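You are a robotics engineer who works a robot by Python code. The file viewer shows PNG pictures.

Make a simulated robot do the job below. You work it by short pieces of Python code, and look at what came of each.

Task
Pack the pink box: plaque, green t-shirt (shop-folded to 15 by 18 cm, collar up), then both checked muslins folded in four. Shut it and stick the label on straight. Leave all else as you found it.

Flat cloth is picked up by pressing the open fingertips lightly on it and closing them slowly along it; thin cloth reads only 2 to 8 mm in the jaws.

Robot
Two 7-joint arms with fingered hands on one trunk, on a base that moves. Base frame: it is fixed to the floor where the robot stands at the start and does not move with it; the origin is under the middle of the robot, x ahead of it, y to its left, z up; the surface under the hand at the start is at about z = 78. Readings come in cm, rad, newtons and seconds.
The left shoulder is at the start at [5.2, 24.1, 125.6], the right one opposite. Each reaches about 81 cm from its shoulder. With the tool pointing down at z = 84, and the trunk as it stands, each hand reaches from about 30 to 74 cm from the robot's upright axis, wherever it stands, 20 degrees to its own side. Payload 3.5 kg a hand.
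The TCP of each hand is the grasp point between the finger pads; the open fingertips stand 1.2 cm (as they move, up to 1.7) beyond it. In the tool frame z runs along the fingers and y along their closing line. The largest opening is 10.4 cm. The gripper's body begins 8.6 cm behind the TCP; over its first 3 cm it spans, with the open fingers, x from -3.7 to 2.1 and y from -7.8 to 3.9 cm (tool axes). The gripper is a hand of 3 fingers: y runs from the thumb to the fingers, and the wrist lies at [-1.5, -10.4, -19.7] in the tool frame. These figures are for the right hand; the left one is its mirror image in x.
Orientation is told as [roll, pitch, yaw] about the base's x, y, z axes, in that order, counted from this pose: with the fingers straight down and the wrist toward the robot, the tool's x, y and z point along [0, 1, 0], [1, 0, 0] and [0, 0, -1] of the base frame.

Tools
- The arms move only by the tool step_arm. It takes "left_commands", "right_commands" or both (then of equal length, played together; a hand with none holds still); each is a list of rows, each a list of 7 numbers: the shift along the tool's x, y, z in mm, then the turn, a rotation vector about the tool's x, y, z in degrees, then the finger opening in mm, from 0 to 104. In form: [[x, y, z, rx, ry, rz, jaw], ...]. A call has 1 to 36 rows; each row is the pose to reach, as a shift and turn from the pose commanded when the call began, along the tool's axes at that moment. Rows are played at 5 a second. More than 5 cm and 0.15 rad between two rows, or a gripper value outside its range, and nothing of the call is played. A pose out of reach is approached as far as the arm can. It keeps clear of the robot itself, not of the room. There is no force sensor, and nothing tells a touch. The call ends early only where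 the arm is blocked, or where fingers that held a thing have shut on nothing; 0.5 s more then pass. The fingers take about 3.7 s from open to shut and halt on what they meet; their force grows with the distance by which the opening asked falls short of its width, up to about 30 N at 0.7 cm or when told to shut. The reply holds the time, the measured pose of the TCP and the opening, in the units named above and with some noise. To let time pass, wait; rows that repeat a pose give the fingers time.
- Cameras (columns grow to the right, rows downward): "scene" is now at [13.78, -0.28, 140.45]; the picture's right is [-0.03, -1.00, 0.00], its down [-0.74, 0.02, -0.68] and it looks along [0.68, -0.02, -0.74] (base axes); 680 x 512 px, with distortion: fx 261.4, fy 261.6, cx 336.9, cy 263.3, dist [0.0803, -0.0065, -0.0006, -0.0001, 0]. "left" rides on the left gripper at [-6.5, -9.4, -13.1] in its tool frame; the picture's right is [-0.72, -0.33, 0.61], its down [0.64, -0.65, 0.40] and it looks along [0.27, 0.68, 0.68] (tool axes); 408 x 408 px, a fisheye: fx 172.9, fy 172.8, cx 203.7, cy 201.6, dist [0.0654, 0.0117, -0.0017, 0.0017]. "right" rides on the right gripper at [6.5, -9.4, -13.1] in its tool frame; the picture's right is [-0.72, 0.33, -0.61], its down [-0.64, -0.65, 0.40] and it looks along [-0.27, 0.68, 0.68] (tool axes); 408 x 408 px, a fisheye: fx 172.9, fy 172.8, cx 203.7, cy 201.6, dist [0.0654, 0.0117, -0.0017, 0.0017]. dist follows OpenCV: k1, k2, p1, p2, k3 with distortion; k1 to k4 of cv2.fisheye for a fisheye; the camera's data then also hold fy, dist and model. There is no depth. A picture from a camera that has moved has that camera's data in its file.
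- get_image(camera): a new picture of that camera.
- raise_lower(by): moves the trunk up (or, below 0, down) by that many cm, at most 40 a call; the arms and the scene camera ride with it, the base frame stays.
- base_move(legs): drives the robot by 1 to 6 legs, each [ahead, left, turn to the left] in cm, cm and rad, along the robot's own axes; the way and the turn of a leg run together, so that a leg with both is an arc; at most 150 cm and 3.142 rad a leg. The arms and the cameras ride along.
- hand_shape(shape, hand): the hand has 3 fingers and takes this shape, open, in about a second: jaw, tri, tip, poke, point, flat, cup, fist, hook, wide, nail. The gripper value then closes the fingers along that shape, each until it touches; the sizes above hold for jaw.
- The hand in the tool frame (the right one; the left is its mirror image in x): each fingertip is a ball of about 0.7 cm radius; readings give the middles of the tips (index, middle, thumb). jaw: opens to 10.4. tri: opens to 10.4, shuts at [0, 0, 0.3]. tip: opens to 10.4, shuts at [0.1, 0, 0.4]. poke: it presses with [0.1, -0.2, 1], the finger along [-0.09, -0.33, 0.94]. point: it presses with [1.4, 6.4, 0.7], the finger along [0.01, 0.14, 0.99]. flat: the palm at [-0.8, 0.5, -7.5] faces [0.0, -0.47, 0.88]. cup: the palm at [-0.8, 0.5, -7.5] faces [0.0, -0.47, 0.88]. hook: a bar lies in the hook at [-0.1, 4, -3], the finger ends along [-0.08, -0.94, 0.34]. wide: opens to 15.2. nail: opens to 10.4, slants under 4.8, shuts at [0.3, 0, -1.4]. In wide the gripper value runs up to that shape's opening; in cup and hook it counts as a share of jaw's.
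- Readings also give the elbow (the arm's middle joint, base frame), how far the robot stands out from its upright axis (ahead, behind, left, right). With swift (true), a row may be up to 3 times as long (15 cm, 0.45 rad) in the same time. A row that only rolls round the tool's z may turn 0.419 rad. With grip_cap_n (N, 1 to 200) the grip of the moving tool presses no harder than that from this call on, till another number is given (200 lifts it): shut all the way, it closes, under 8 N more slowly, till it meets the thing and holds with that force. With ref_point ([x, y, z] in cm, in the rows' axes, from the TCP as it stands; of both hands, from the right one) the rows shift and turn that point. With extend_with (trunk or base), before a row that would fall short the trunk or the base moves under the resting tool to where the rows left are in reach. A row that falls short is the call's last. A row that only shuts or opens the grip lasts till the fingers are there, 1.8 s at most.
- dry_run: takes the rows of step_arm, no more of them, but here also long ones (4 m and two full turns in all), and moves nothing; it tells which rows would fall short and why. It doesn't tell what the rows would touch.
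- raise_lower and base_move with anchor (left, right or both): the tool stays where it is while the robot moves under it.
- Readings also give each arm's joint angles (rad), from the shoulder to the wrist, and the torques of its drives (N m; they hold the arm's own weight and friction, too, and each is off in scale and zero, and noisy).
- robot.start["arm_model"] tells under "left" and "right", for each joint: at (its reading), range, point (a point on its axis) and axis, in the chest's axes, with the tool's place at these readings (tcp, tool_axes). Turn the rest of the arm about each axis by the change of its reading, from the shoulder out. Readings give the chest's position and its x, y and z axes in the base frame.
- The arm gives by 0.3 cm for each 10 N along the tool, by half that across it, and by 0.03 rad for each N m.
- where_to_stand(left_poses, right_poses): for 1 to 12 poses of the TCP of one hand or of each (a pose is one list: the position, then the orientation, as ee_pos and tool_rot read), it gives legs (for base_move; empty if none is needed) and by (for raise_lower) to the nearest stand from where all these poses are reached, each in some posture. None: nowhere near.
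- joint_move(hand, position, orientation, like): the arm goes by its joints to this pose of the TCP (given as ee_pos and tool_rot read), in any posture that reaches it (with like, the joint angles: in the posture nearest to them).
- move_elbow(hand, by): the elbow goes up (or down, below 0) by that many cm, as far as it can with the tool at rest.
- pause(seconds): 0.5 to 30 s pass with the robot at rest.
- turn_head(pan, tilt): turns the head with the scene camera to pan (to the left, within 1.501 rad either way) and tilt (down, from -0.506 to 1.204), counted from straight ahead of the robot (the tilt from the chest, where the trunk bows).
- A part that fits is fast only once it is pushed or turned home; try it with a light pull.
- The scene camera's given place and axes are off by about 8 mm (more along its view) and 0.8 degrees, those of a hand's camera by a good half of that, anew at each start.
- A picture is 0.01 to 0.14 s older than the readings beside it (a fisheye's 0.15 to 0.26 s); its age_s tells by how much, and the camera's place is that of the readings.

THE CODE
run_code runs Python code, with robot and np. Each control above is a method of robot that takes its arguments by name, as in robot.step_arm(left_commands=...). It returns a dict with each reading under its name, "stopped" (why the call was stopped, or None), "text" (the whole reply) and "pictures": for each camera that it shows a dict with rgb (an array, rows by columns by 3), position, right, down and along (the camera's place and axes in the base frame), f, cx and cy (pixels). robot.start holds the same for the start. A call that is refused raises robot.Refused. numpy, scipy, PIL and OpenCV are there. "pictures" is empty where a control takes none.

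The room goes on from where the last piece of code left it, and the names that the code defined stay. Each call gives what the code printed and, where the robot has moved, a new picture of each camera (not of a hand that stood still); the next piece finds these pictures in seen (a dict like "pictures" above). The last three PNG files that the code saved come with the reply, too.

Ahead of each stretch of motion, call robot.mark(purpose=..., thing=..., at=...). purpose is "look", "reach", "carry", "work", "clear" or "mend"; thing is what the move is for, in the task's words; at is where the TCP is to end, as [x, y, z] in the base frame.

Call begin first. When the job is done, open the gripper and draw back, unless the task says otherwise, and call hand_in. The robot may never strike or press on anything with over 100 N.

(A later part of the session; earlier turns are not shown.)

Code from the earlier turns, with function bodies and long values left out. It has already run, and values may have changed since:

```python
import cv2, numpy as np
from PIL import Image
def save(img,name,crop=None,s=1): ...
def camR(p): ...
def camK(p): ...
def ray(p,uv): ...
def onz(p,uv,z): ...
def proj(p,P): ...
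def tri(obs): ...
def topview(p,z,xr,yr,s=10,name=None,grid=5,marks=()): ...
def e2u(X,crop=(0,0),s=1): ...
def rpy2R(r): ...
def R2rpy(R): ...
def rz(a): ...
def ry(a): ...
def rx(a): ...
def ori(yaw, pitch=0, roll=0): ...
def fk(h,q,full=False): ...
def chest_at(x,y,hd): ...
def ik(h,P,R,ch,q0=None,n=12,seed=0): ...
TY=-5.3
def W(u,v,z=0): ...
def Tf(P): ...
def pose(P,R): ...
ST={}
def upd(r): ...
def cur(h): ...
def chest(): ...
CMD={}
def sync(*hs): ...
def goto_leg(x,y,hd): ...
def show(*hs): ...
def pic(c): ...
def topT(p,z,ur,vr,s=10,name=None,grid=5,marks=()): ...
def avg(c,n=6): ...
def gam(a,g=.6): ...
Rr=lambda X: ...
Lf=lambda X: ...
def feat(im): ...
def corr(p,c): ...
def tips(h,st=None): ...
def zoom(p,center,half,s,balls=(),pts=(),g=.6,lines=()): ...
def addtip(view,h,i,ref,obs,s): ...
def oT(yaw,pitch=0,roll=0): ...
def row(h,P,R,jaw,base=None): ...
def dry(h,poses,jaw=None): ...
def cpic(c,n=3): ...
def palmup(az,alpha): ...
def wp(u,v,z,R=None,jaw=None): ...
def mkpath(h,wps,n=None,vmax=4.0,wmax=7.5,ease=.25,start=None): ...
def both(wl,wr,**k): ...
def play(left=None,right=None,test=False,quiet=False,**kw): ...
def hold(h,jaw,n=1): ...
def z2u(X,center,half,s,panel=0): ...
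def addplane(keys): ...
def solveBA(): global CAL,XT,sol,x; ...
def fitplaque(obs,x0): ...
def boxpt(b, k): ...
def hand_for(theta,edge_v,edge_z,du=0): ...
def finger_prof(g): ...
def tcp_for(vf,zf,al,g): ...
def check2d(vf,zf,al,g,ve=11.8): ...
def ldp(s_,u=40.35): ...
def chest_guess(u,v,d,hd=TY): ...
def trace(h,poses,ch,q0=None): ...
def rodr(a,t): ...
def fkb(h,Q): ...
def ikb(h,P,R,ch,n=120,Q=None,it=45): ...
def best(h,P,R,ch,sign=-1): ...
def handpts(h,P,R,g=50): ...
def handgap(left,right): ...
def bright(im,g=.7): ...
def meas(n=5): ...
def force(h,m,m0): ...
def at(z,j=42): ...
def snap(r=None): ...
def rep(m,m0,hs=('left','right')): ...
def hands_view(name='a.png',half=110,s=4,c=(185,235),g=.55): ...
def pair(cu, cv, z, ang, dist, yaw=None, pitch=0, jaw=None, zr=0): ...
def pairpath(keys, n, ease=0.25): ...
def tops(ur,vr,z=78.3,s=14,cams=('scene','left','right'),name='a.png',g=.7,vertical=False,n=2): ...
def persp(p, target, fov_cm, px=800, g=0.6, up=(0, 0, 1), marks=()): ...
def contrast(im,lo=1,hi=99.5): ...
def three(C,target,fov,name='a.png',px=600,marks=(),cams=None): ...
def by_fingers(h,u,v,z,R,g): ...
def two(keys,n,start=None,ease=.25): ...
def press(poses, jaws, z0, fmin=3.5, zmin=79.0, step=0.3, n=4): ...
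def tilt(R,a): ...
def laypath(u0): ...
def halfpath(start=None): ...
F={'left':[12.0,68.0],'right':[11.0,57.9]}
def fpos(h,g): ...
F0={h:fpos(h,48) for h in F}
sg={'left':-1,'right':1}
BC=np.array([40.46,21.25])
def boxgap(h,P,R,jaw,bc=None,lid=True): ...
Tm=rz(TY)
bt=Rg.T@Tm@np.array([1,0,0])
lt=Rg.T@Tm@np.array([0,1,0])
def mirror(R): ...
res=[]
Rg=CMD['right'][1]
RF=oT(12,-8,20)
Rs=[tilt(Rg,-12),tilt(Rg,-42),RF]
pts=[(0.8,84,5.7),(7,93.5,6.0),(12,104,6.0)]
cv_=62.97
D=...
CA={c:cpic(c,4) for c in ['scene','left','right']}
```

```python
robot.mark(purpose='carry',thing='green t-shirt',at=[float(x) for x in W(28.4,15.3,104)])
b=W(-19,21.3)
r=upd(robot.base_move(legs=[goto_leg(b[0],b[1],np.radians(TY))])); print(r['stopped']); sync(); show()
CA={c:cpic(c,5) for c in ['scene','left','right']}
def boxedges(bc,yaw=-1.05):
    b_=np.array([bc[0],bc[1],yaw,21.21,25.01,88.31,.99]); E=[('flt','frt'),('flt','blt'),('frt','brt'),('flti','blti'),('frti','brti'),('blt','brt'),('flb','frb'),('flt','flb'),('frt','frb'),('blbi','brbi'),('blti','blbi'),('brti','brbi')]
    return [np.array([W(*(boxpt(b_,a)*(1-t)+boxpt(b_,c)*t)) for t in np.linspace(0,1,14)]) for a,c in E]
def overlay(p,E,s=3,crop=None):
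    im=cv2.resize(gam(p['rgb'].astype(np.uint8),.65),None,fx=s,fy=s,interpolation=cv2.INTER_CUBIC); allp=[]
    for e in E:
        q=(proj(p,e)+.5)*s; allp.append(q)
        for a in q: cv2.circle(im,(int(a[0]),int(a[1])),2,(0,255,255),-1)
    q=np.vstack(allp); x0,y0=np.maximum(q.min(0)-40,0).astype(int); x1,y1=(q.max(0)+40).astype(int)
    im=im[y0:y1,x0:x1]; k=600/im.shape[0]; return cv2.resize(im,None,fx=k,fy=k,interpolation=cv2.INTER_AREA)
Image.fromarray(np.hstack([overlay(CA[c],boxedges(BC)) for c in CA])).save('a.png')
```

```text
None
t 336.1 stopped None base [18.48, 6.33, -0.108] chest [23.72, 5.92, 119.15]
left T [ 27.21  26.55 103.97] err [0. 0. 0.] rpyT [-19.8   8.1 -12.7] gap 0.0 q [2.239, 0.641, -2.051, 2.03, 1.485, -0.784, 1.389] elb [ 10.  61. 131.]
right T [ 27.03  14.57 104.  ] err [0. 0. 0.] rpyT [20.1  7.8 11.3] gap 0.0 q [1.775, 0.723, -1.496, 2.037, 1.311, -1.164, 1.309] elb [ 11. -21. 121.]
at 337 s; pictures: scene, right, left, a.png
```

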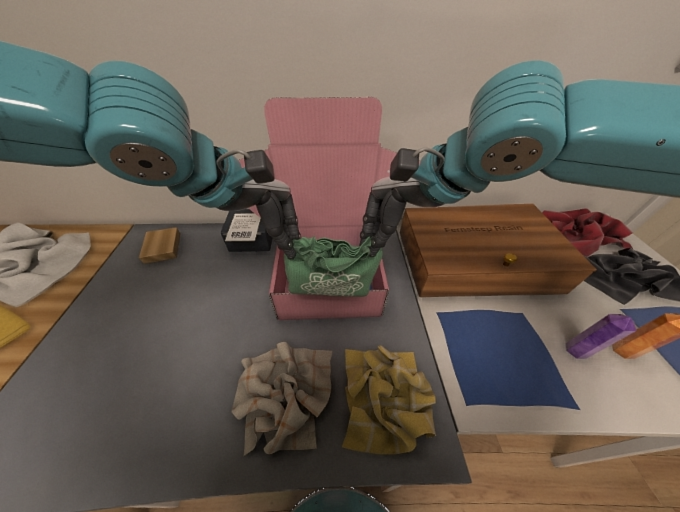

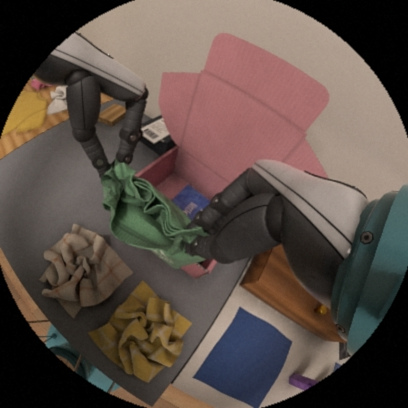

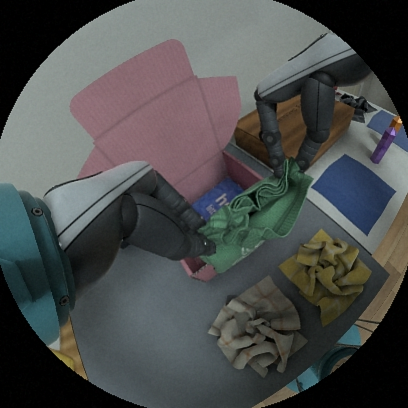

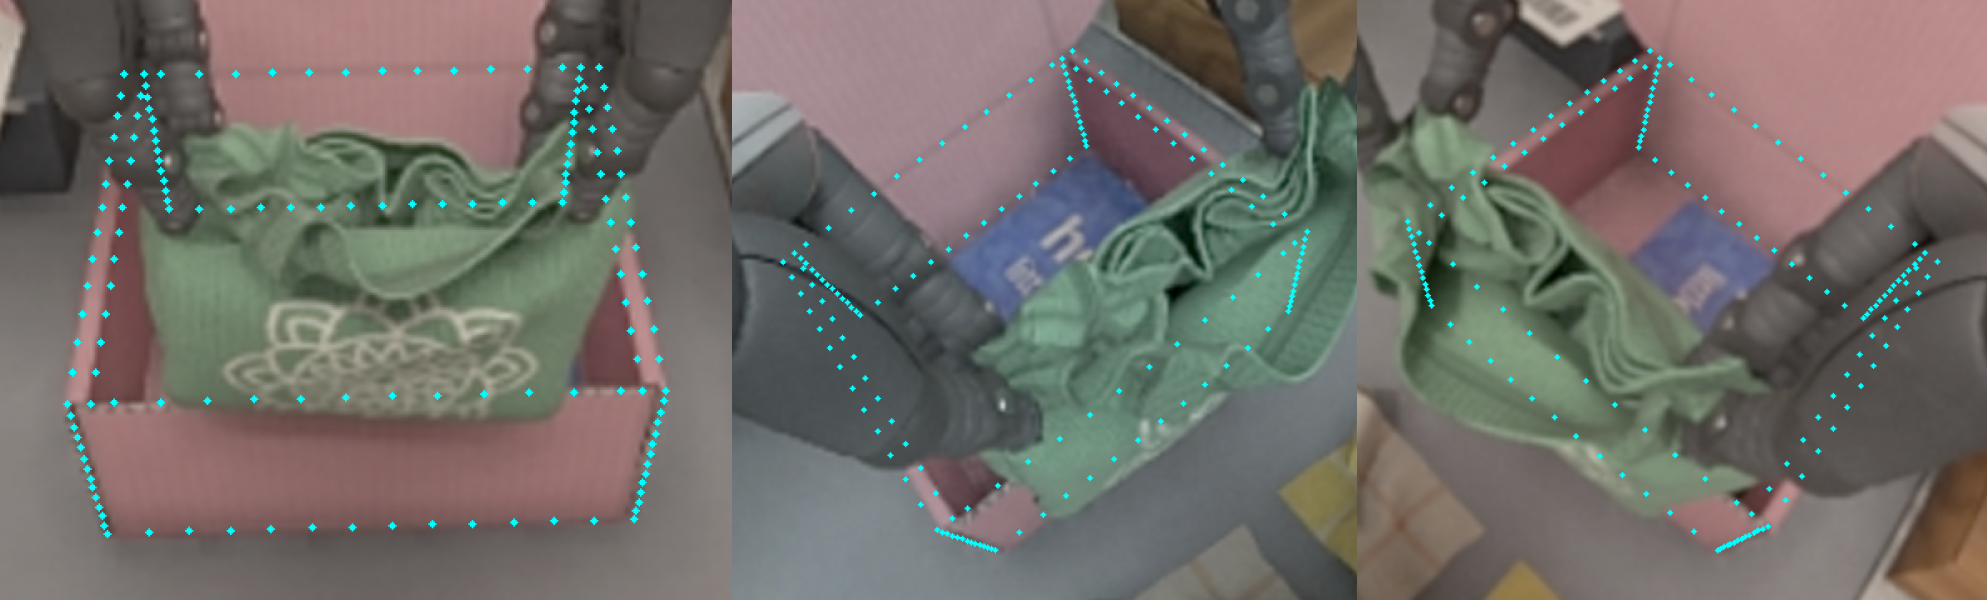

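```python
fs=three(CA,(28,20.6,98),24,px=640,marks=[(27.1,13.3,92),(27.1,27.9,92),(29,13.3,92),(29,27.9,92)])
```

```text
at 337 s; pictures: a.png
```

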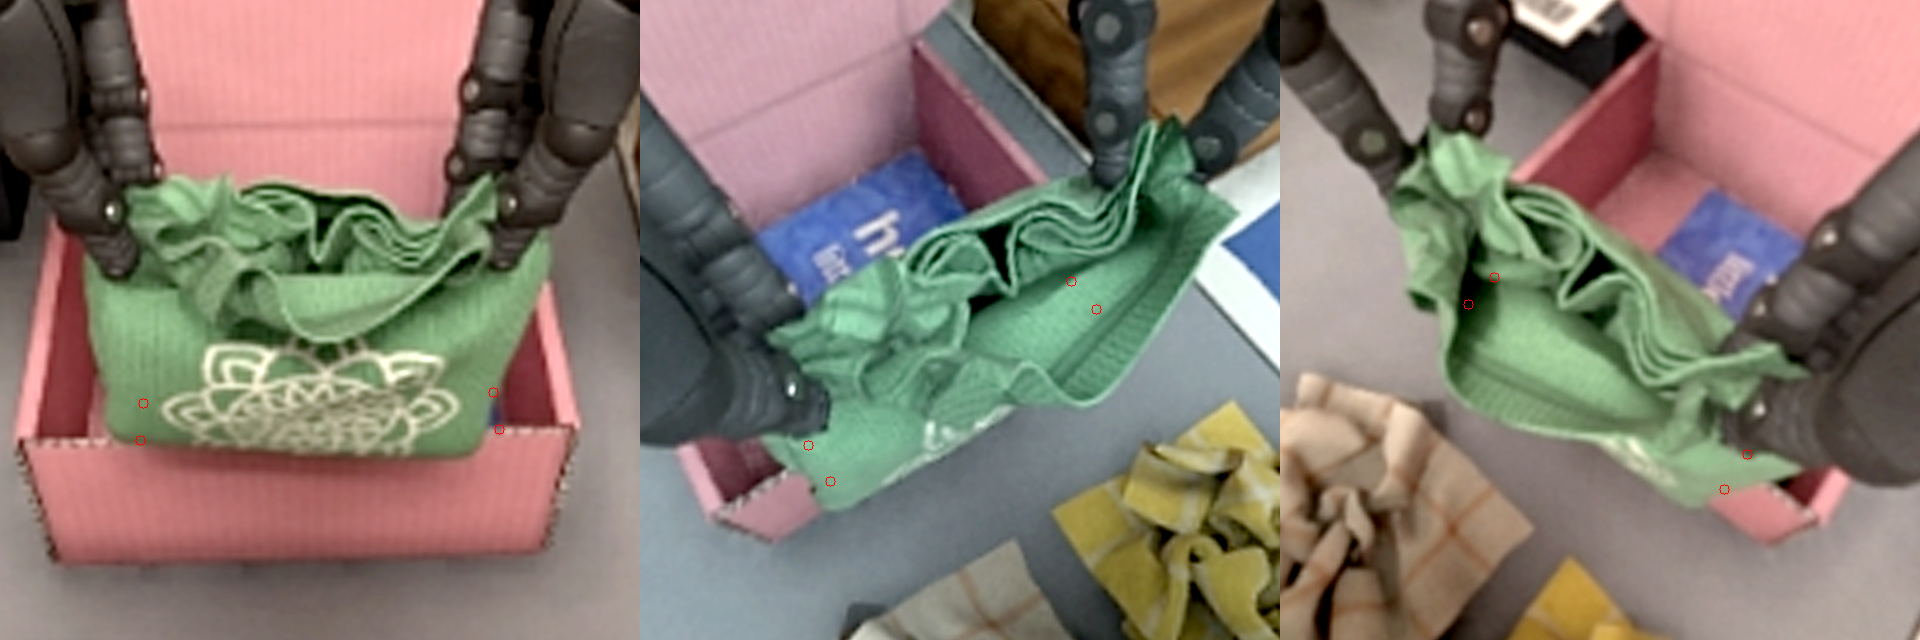

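```python
for nm,o in [('L',[fs[0]((113,438)),fs[1]((826,508))]),('R',[fs[0]((478,452)),fs[2]((1695,503))]),('collar',[fs[0]((325,343)),fs[1]((1085,405)),fs[2]((1455,395))])]:
    X,e=tri(o); print(nm,Tf(X).round(1),np.round(e,2))
```

```text
L [25.7 28.5 94.1] [0.11 0.11]
R [26.  14.1 91.9] [0.19 0.19]
collar [ 21.9  20.7 103.7] [0.06 0.06 0.08]
at 337 s; pictures: none, as the robot has not moved
```

```python
BC=np.array([40.46,21.35])
R1=oT(12,-8,19); R2=oT(11,-12,18)
KL=[(31.5,102.5,R1),(33.0,98,R1),(33.0,90.6,R1),(35.6,86.7,R1),(42.2,81.1,R2)]; KR=[(31.6,104,R1),(33.6,100,R1),(33.8,92.6,R1),(36.5,88.6,R1),(43.8,81.5,R2)]
D=both([wp(u,27.4,z,mirror(R),0) for u,z,R in KL],[wp(u,15.3,z,R,0) for u,z,R in KR],vmax=2.2)
for h in D: print(h,np.array([boxgap(h,*p) for p in D[h]]).min(0).round(1),boxgap(h,*D[h][-1][:2],24).round(1))
print(handgap(D['left'],D['right']).min())
robot.mark(purpose='carry',thing='green t-shirt',at=[float(x) for x in W(43.8,15.3,81.5)])
if play(**D,test=True): play(**D)
CA={c:cpic(c,4) for c in ['scene','left','right']}
fs=three(CA,(40,21.3,80),28,px=640)
```

```text
left [ 1.9  0.5 15.6  2. ] [ 8.2  0.5 15.5  2. ]
right [ 3.5 15.6  0.8  0.4] [ 9.5 15.5  0.8  0.4]
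5.8
20 rows: every row is in reach
t 341.4 stopped None base [18.49, 6.29, -0.108] chest [23.69, 5.93, 119.11]
left T [42.15 27.39 81.17] err [-0.05 -0.01  0.07] rpyT [-18.1  11.9 -11. ] gap 0.0 q [1.571, 0.272, -2.011, 0.988, 1.721, -0.578, 0.667] elb [ 17.  50. 113.]
right T [43.71 15.35 81.58] err [-0.09  0.05  0.08] rpyT [18.2 12.  11.2] gap 0.0 q [1.382, 0.19, -1.548, 0.782, 1.45, -0.799, 0.499] elb [ 15.  -6. 109.]
at 344 s; pictures: scene, right, left, a.png
```

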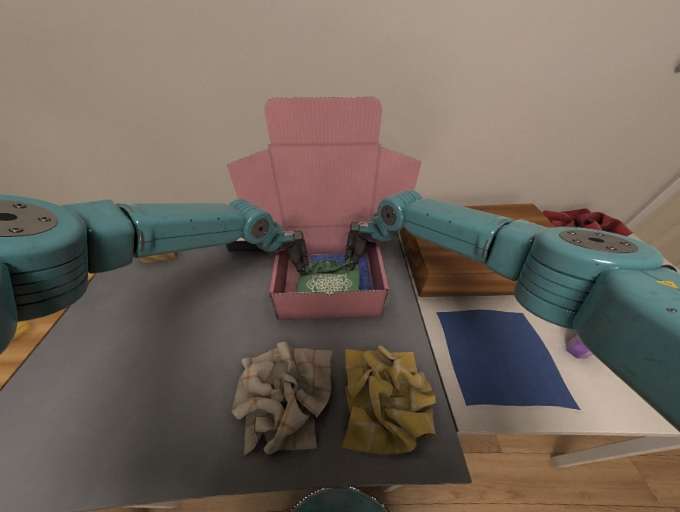

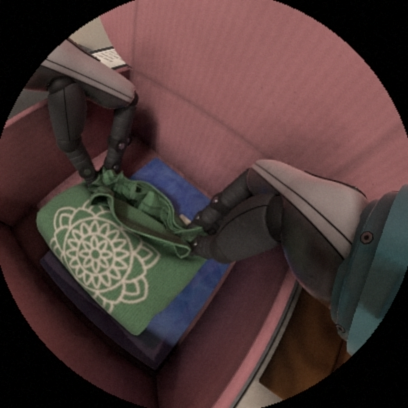

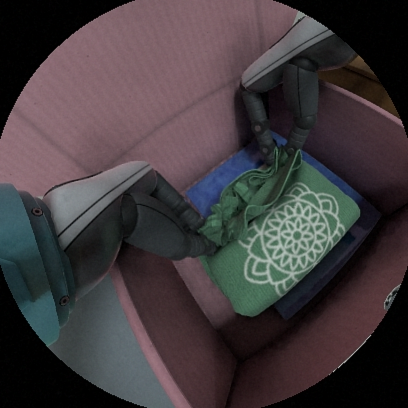

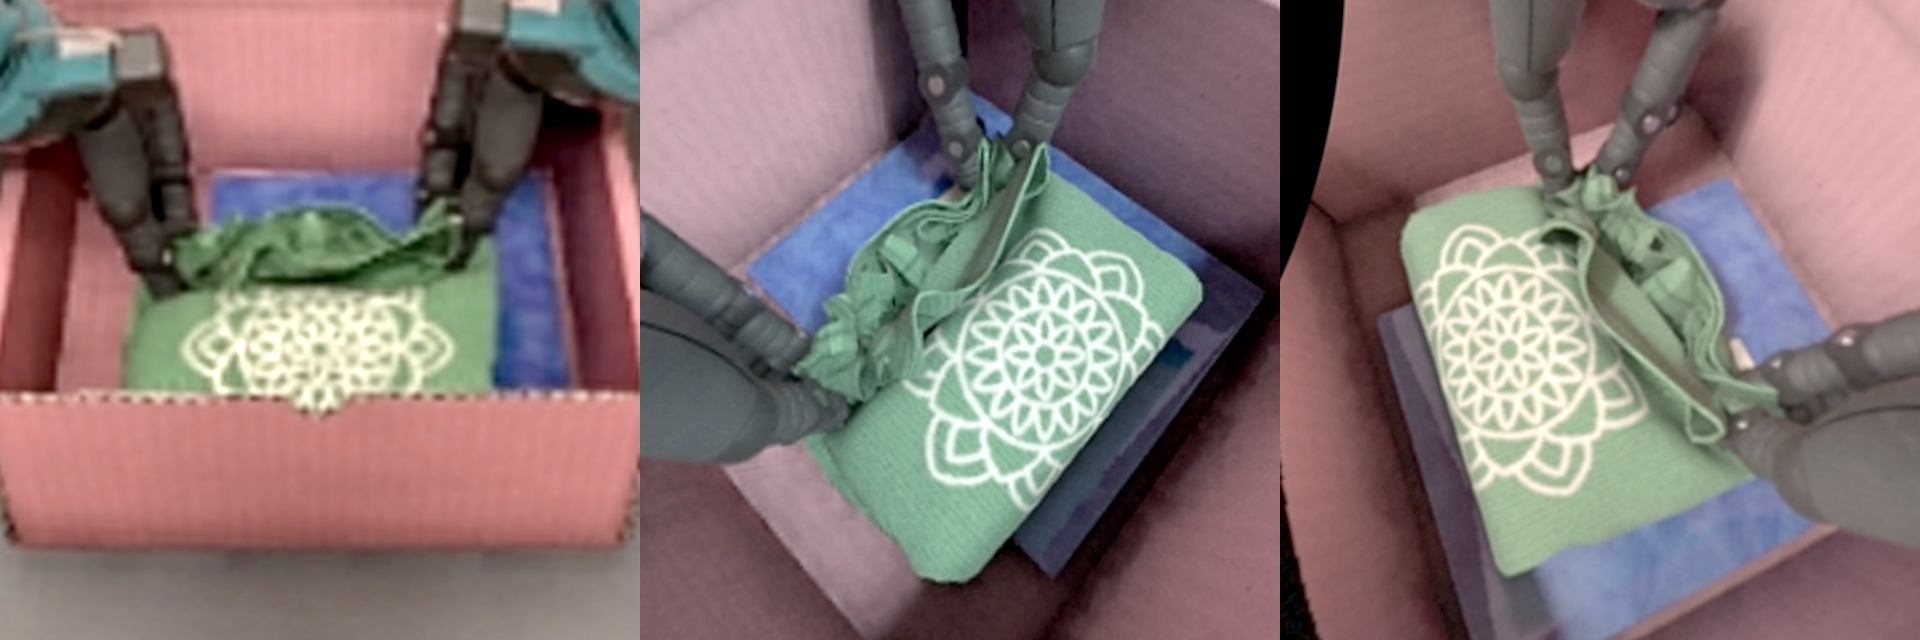

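```python
for nm,o in [('L',[fs[1]((945,580)),fs[2]((1405,225))]),('R',[fs[1]((1202,295)),fs[2]((1505,575))]),('collar',[fs[1]((975,285)),fs[2]((1590,310))]),('plq',[fs[1]((1052,578)),fs[2]((1378,320))])]:
    X,e=tri(o); print(nm,Tf(X).round(1),np.round(e,2))
Image.fromarray(np.hstack([contrast(gam(topT(CA[c],80,(28,52),(8,34),s=26,grid=2),.6)) for c in ('left','right')])).save('b.png')
```

```text
L [33.8 28.8 80.8] [0.02 0.02]
R [33.  14.  81.1] [0.06 0.06]
collar [39.5 20.8 83.2] [0.14 0.14]
plq [30.5 26.3 78.2] [0.04 0.04]
at 344 s; pictures: b.png
```

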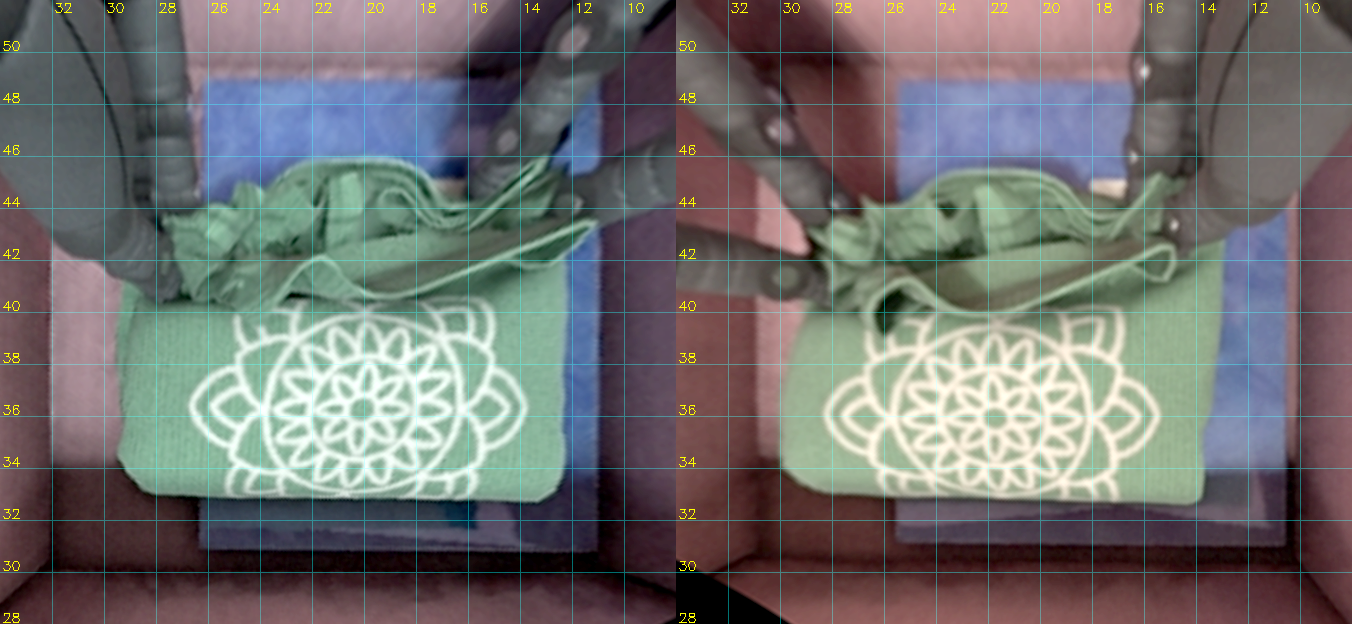

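```python
play(left=hold('left',24),right=hold('right',24),quiet=True)
robot.mark(purpose='clear',thing='green t-shirt',at=[float(x) for x in W(43.5,15,89)])
R3=oT(14,0,16)
D=both([wp(44.2,27.6,82.8,mirror(oT(11,-5,17)),24),wp(44,28,89,mirror(R3),20)],[wp(44.8,15.1,83,oT(11,-5,17),24),wp(44,14.7,89,R3,20)],n=8)
for h in D: print(h,np.array([boxgap(h,*p) for p in D[h]]).min(0).round(1))
if play(**D,test=True): play(**D)
CA={c:cpic(c,4) for c in ['scene','left','right']}
fs=three(CA,(41,21.3,80),26,px=640)
```

```text
left [ 8.3  0.6 15.5  0.5]
right [ 9.4 15.5  0.8 -0.1]
8 rows: every row is in reach
t 347.9 stopped None base [18.49, 6.3, -0.108] chest [23.71, 5.92, 119.13]
left T [43.96 28.   89.06] err [-0.04  0.    0.06] rpyT [-16.    0.  -13.7] gap 2.04 q [1.801, 0.374, -2.145, 1.271, 1.478, -0.428, 0.949] elb [ 16.  54. 120.]
right T [43.96 14.65 89.02] err [-0.04 -0.05  0.02] rpyT [16.2  0.1 13.7] gap 2.06 q [1.508, 0.407, -1.614, 1.223, 1.216, -0.721, 0.792] elb [ 15. -13. 113.]
at 348 s; pictures: scene, right, left, a.png
```

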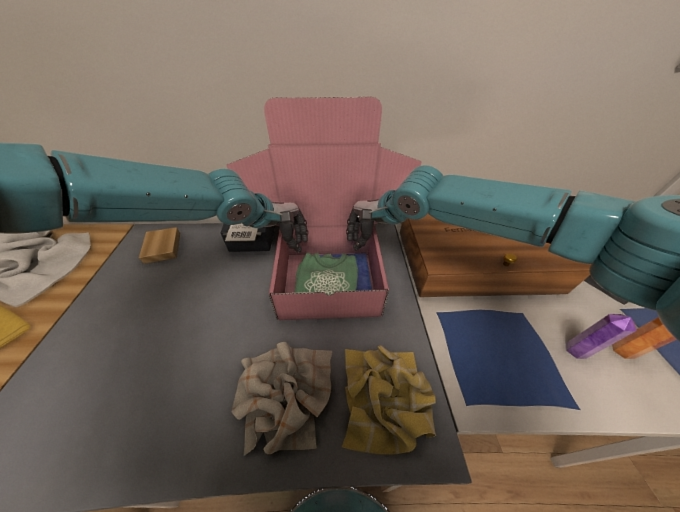

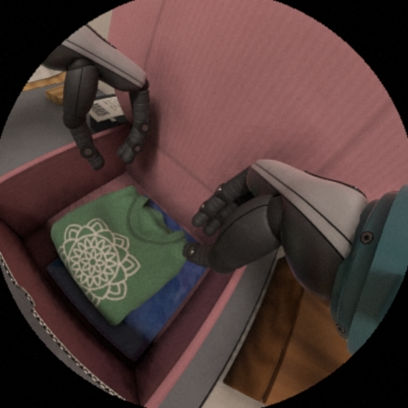

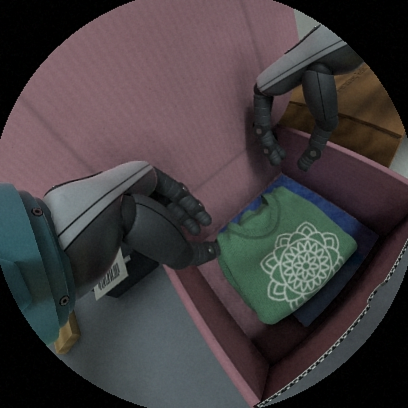

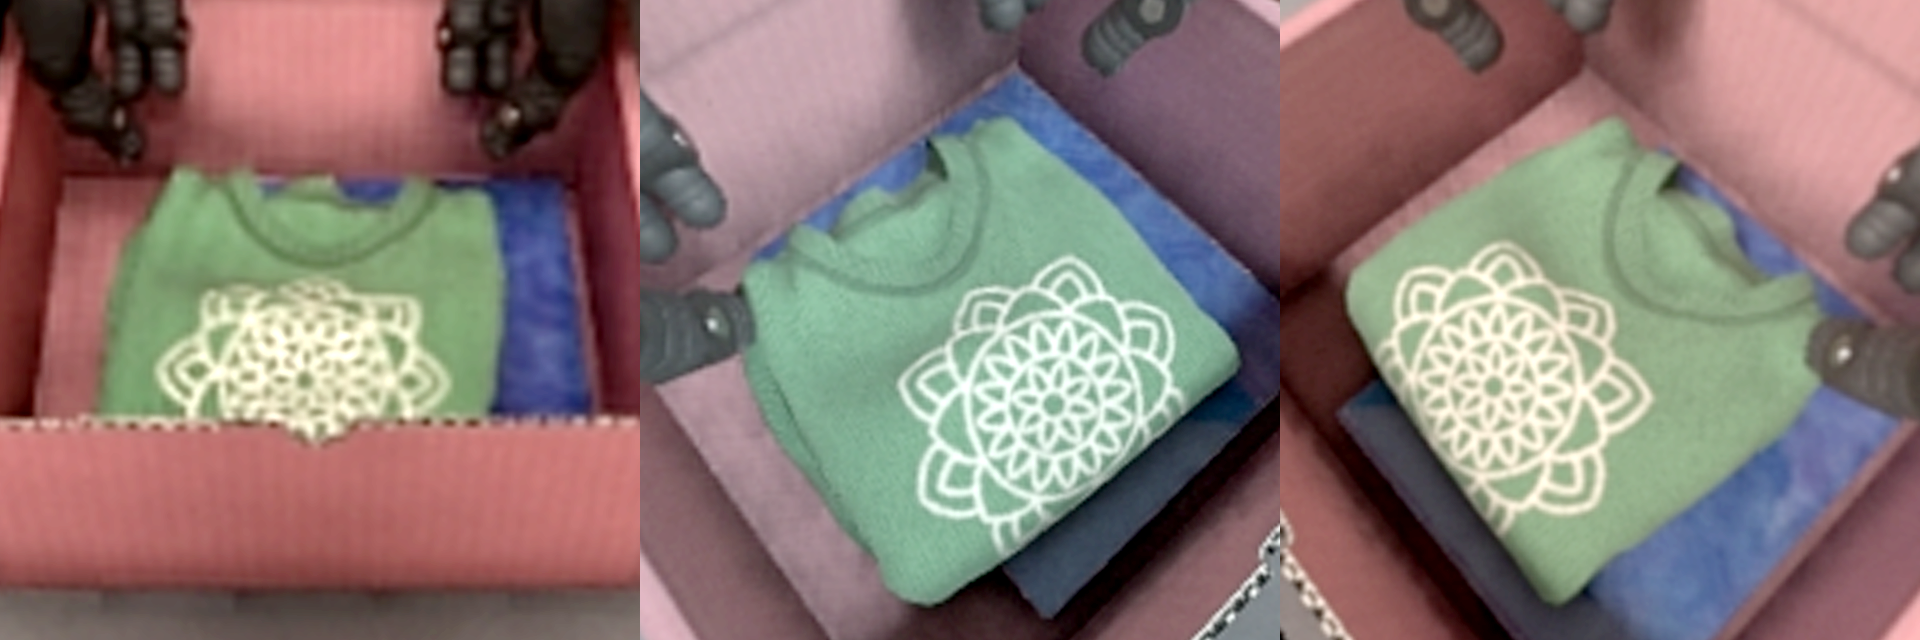

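```python
for nm,o in [('neckL',[fs[0]((243,170)),fs[1]((798,225)),fs[2]((1672,152))]),('neckR',[fs[0]((410,180)),fs[1]((938,137)),fs[2]((1797,272))]),('shL',[fs[0]((178,170)),fs[1]((745,268)),fs[2]((1618,118))]),('shR',[fs[0]((492,197)),fs[1]((1012,118))]),('foldL',[fs[1]((915,603)),fs[2]((1346,290))]),('foldR',[fs[1]((1241,362)),fs[2]((1552,605))]),('printc',[fs[0]((303,380)),fs[1]((1054,405)),fs[2]((1494,385))]),('neckline',[fs[0]((325,260)),fs[1]((930,283)),fs[2]((1660,300))])]:
    X,e=tri(o); print(nm,Tf(X).round(1),np.round(e,2))
Image.fromarray(np.hstack([contrast(gam(topT(CA[c],81.3,(28,52),(8,34),s=26,grid=2),.6)) for c in ('left','right')])).save('b.png')
```

```text
neckL [47.8 24.2 81.8] [0.29 0.22 0.13]
neckR [47.4 17.1 81.7] [0.32 0.16 0.18]
shL [47.4 26.9 82.2] [0.31 0.22 0.1 ]
shR [45.9 14.1 82. ] [0.01 0.01]
foldL [34.2 29.3 80.3] [0.14 0.14]
foldR [32.5 14.8 81.3] [0.11 0.11]
printc [35.9 21.6 82.4] [0.34 0.19 0.26]
neckline [43.5 20.8 80. ] [0.62 0.53 0.57]
at 348 s; pictures: b.png
```

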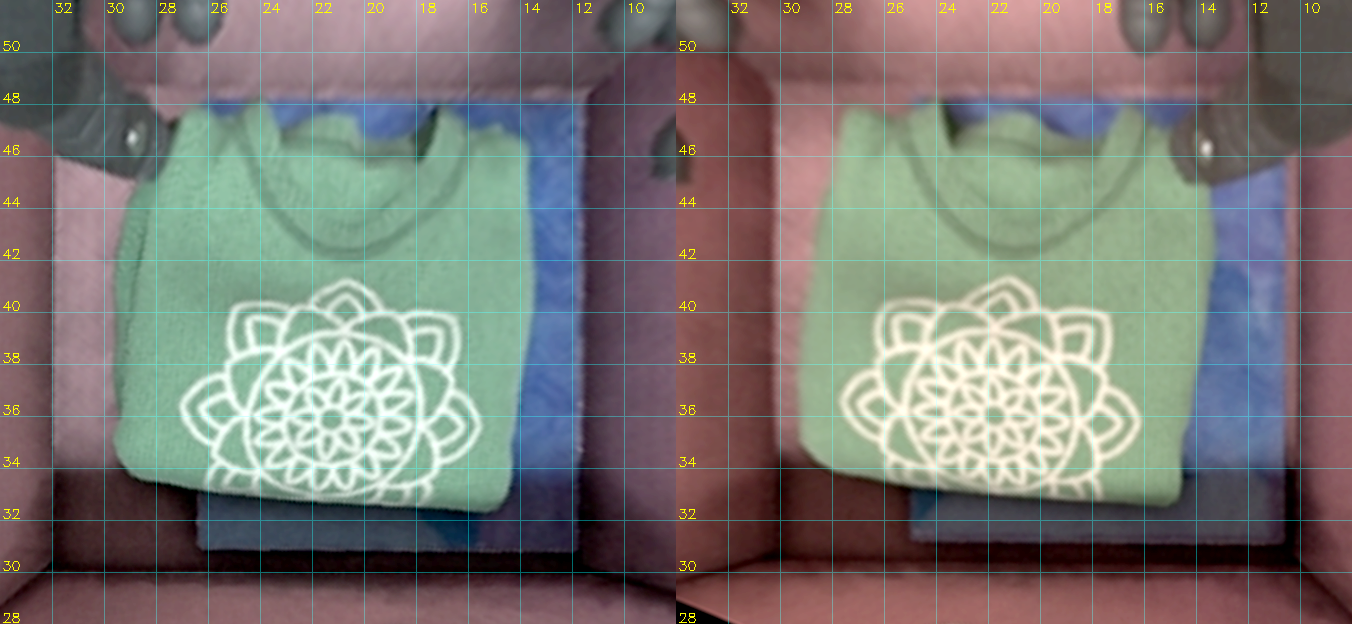

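```python
robot.mark(purpose='work',thing='green t-shirt',at=[float(x) for x in W(39.9,17.0,80.8)])
RR=oT(4,0,21); RL=mirror(RR); U={'left':(40.5,25.6),'right':(39.9,16.9)}; RH={'left':RL,'right':RR}
D=both([wp(41,26.2,86,RL,60),wp(*U['left'],84.5,RL,72)],[wp(40.6,16.3,86,RR,60),wp(*U['right'],84.5,RR,72)],n=11)
for h in D: print(h,np.array([boxgap(h,*p) for p in D[h]]).min(0).round(1),boxgap(h,W(*U[h],80.5),RH[h],104).round(1))
print(handgap(D['left'],D['right']).min())
if play(**D,test=True):
    play(**D,quiet=True)
    press({h:(*U[h],RH[h]) for h in U},{'left':72,'right':72},81.2,fmin=2.5,zmin=80.2,step=.25,n=4)
CA={c:cpic(c,4) for c in ['scene','left','right']}
fs=three(CA,(41,21.3,80),26,px=640)
```

```text
left [ 5.2  2.9 13.7  1.1] [ 3.6  0.8 13.6  2.8]
right [ 4.6 13.9  2.8  1.1] [ 3.  13.8  0.6  3.4]
2.7
11 rows: every row is in reach
left z 81.2 lag 0.13; right z 81.2 lag 0.19;
at 353 s; pictures: scene, right, left, a.png
```

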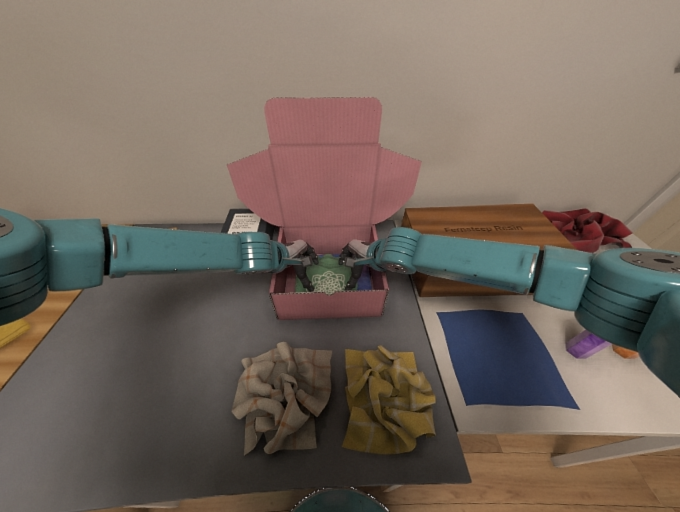

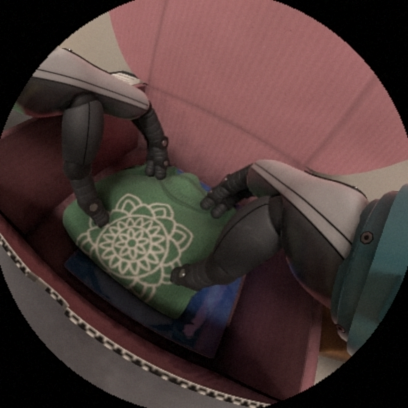

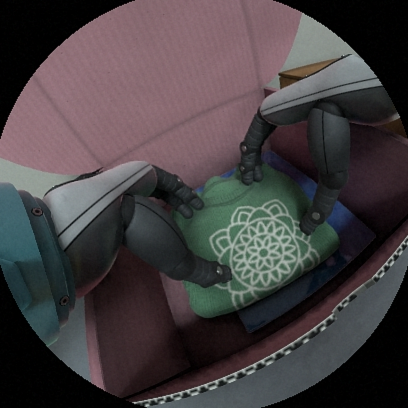

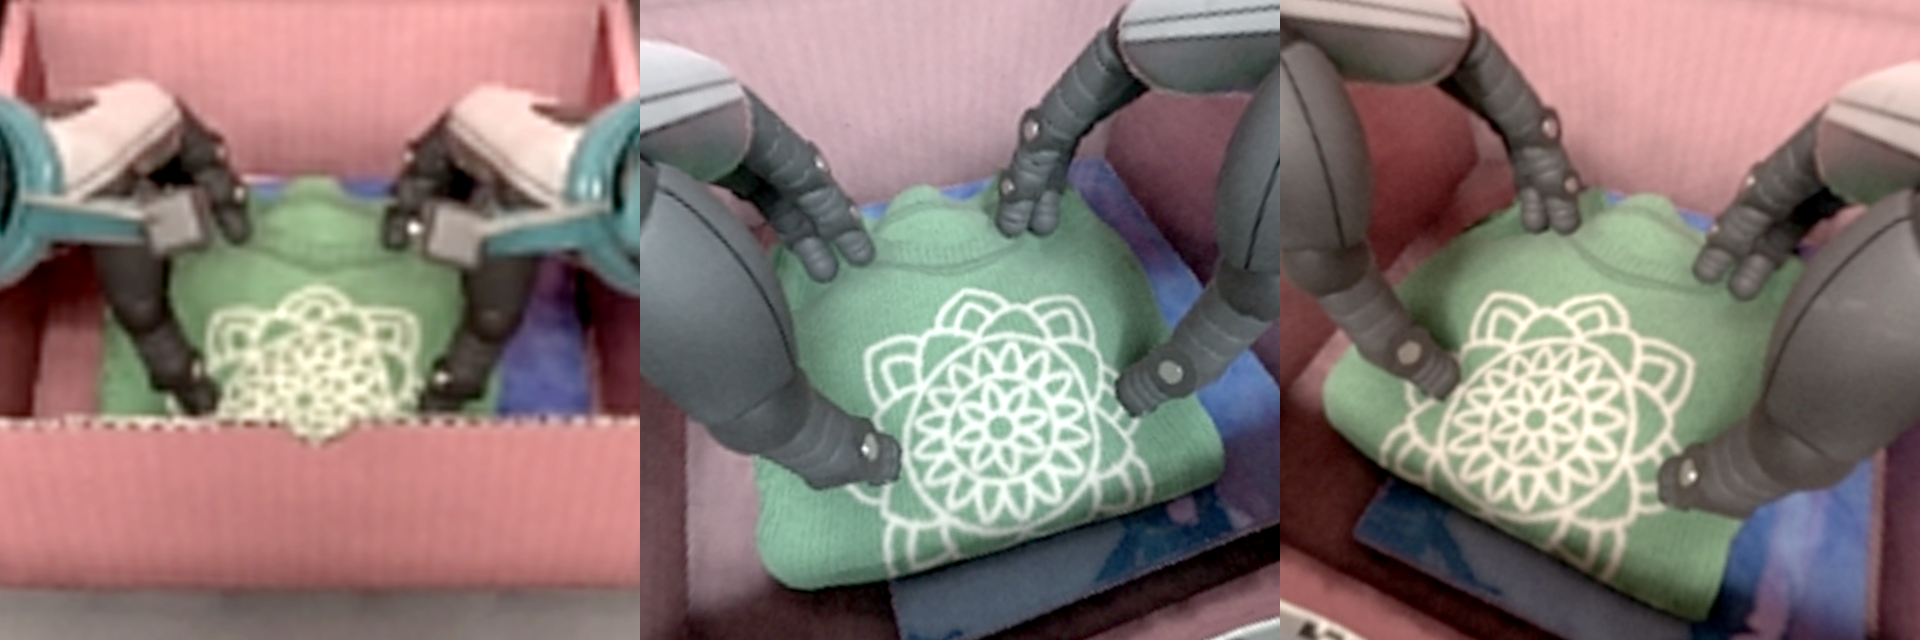

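```python
play(**{h:[(CMD[h][0],CMD[h][1],j) for j in (77,82,87,92,97,102,102)] for h in U})
CA={c:cpic(c,3) for c in ['scene','left','right']}
fs0=three(CA,(41,21.3,80),26,px=640,name='c.png')
robot.mark(purpose='clear',thing='green t-shirt',at=[float(x) for x in W(40,15.5,90)])
D=both([wp(40.5,25.8,84,RL,102),wp(40.5,27.3,90,RL,90)],[wp(39.9,16.7,84,RR,102),wp(40,15.3,90,RR,90)],n=6)
play(**D)
CA={c:cpic(c,4) for c in ['scene','left','right']}
fs=three(CA,(41,21.3,80),26,px=640)
Image.fromarray(np.hstack([contrast(gam(topT(CA[c],81.0,(28,52),(8,34),s=26,grid=2),.6)) for c in ('left','right')])).save('b.png')
```

```text
t 356.6 stopped None base [18.49, 6.29, -0.108] chest [23.71, 5.92, 119.13]
left T [40.49 25.6  81.22] err [-0.01 -0.    0.02] rpyT [-21.1  -0.2  -4. ] gap 9.98 q [1.562, 0.386, -2.035, 1.36, 0.771, -0.496, 1.667] elb [ 16.  54. 113.]
right T [39.91 16.91 81.26] err [0.01 0.01 0.06] rpyT [20.8 -0.2  4. ] gap 10.12 q [1.318, 0.414, -1.627, 1.354, 0.749, -0.682, 1.333] elb [ 13. -13. 108.]
t 358.4 stopped None base [18.49, 6.29, -0.108] chest [23.71, 5.92, 119.17]
left T [40.51 27.26 90.01] err [ 0.01 -0.04  0.01] rpyT [-21.1  -0.2  -3.9] gap 9.0 q [1.792, 0.485, -2.066, 1.546, 0.986, -0.56, 1.571] elb [ 15.  57. 120.]
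right T [40.   15.28 89.98] err [-0.   -0.02 -0.02] rpyT [20.8  0.   4. ] gap 9.4 q [1.48, 0.518, -1.597, 1.534, 0.913, -0.819, 1.286] elb [ 13. -16. 112.]
at 358 s; pictures: scene, right, left, c.png, a.png, b.png
```

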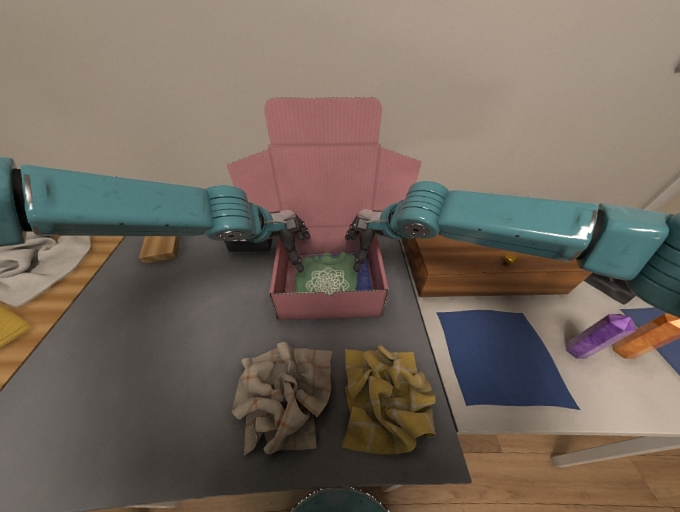

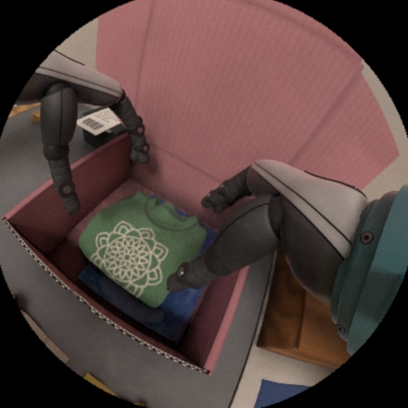

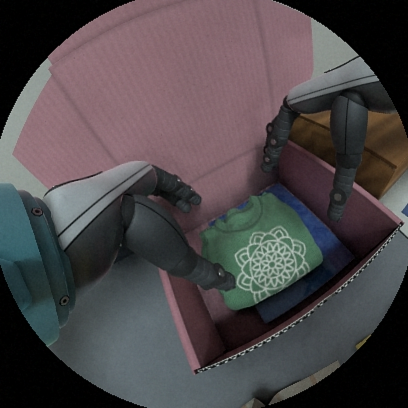

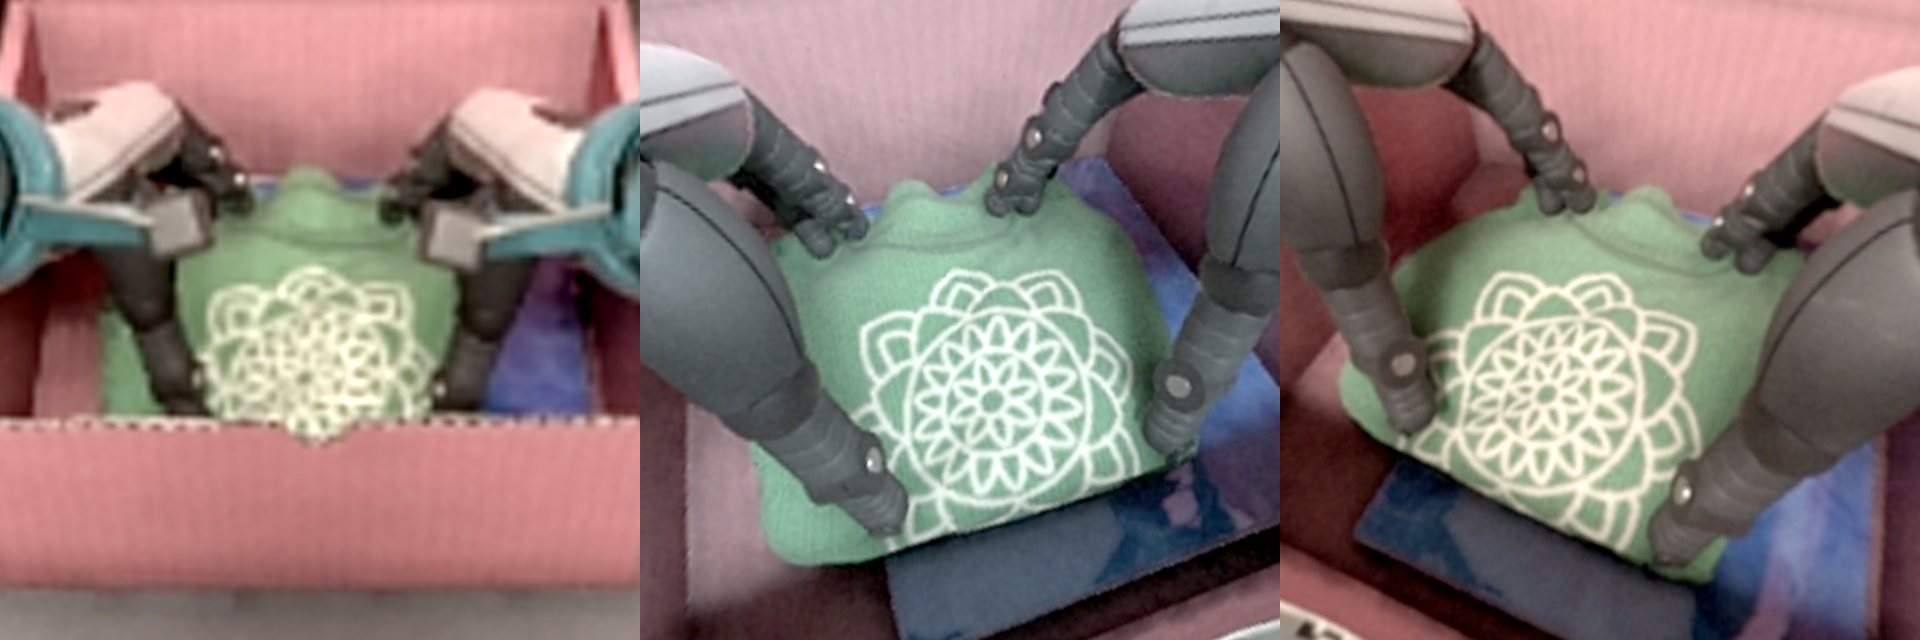

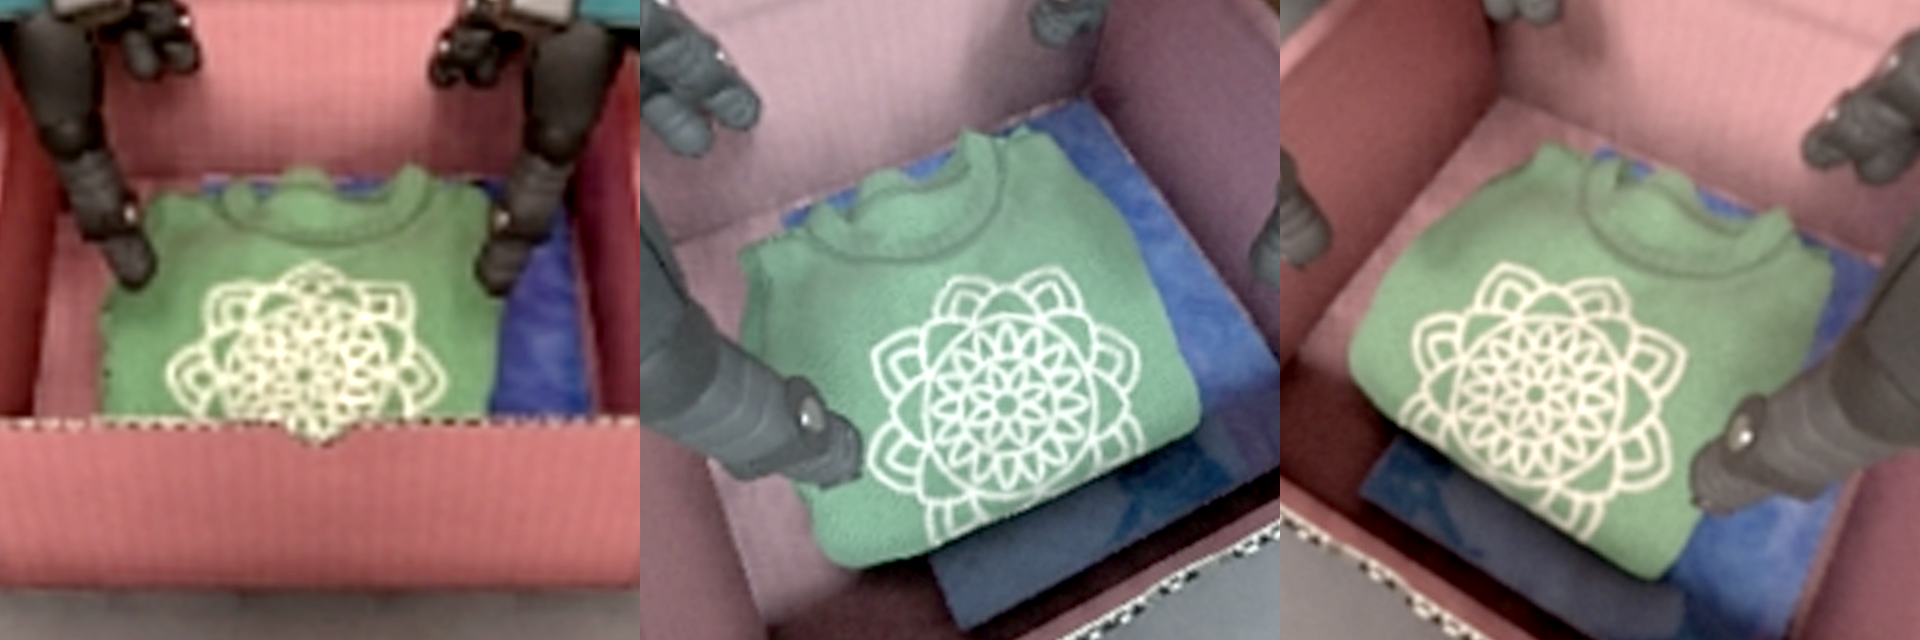

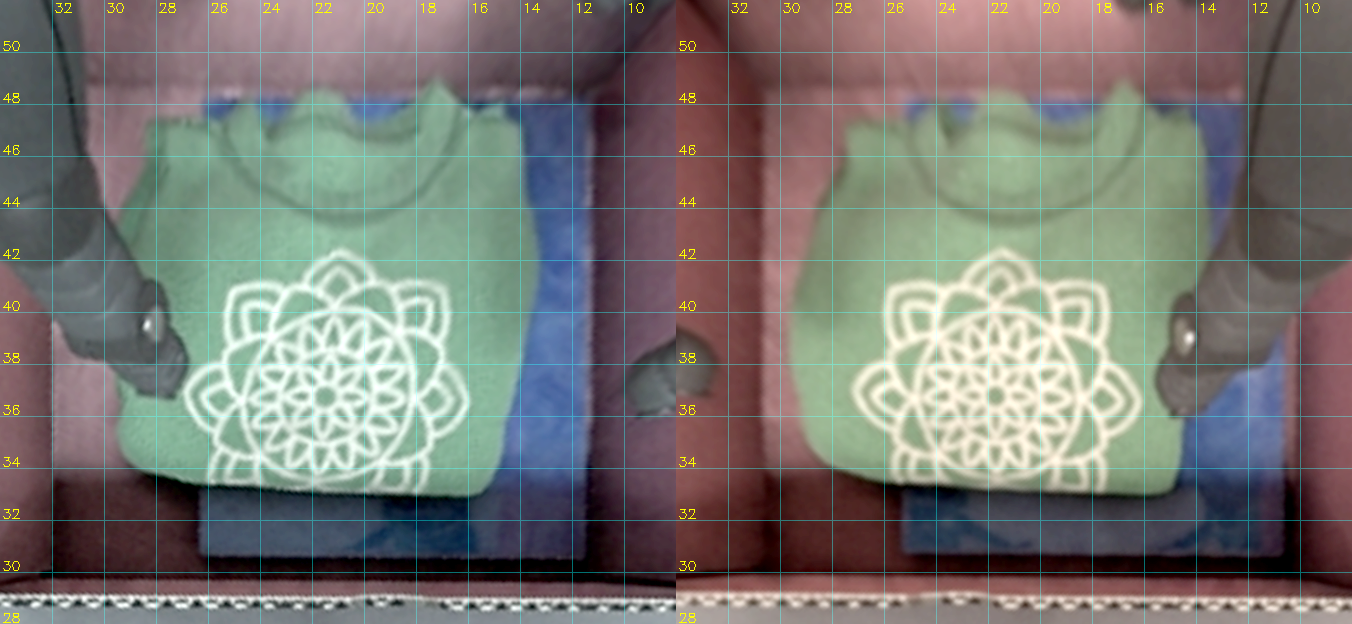

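```python
def sweep(A,B,ur,vr,zs,s=10,win=15):
    sc=[]
    for z in zs:
        a=topT(A,z,ur,vr,s=s,grid=0).astype(np.float32).mean(2); b=topT(B,z,ur,vr,s=s,grid=0).astype(np.float32).mean(2)
        a=cv2.GaussianBlur(a,(0,0),.8); b=cv2.GaussianBlur(b,(0,0),.8)
        f=lambda x:cv2.GaussianBlur(x,(0,0),win/2.5)
        a=a-f(a); b=b-f(b); sc.append(f(a*b)/np.sqrt(f(a*a)*f(b*b)+.05))
    sc=np.array(sc); return np.array(zs)[sc.argmax(0)],sc.max(0)
CA={c:cpic(c,8) for c in ['scene','left','right']}
H,Q=sweep(CA['left'],CA['right'],(30,51),(11,32),np.arange(78.5,84.1,.15))
print('v:',list(range(29,12,-2)))
for u in range(49,31,-1): print(u,' '.join('%5.1f%s'%(H[int((51-u)*10),int((32-v)*10)],' ' if Q[int((51-u)*10),int((32-v)*10)]>.6 else '?') for v in range(29,12,-2)))
```

```text
v: [29, 27, 25, 23, 21, 19, 17, 15, 13]
49  80.6   79.1   82.0?  80.6?  80.5   78.5?  80.3   80.2   82.7?
48  80.9   79.9   80.2?  80.6   80.6   79.4   80.5   80.2?  83.6?
47  81.1   80.2   80.3   80.6   80.9   80.3   80.5   80.5   80.5 
46  79.9   80.5   80.5   80.9   81.2   80.8   80.6   80.8   80.6?
45  79.9   80.6   80.8   81.4   81.7   81.1   80.8   80.9   83.2 
44  82.1?  80.9   81.2   82.0   81.7   81.4   80.9   80.9   83.3?
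43  82.6?  81.4?  81.8   82.1   82.1   81.7   81.5   81.4?  83.5?
42  79.0?  83.9?  82.3   82.3   82.3   82.3   82.3   81.8?  83.8?
41  79.4?  84.1?  82.4   82.3   82.3   82.6   82.4   80.5?  81.8?
40  82.0?  78.5?  82.3   82.3   82.3   82.6   82.4   81.4?  82.1?
39  78.5?  82.0?  82.1   82.0   82.3   82.6   82.4   83.8?  81.5?
38  79.3?  81.7   81.8   81.8   82.1   82.4   82.1   83.8?  80.8?
37  81.1?  81.5   81.5   81.4   81.8   82.0   81.7   83.9?  81.4?
36  80.9?  81.4   80.9   81.1   81.5   81.7   81.4   84.1?  81.5?
35  79.4   80.8   80.6   81.1   81.2   81.5   81.4   80.8   81.5?
34  79.1   78.5   80.5   80.9   81.1   81.1   80.9   80.6   80.3 
33  79.0   78.5   80.3   80.5   80.9   80.9   80.8   80.5   80.3 
32  78.5   78.7   79.0   80.9   78.7   80.8   78.8   80.3   79.3
at 358 s; pictures: none, as the robot has not moved
```

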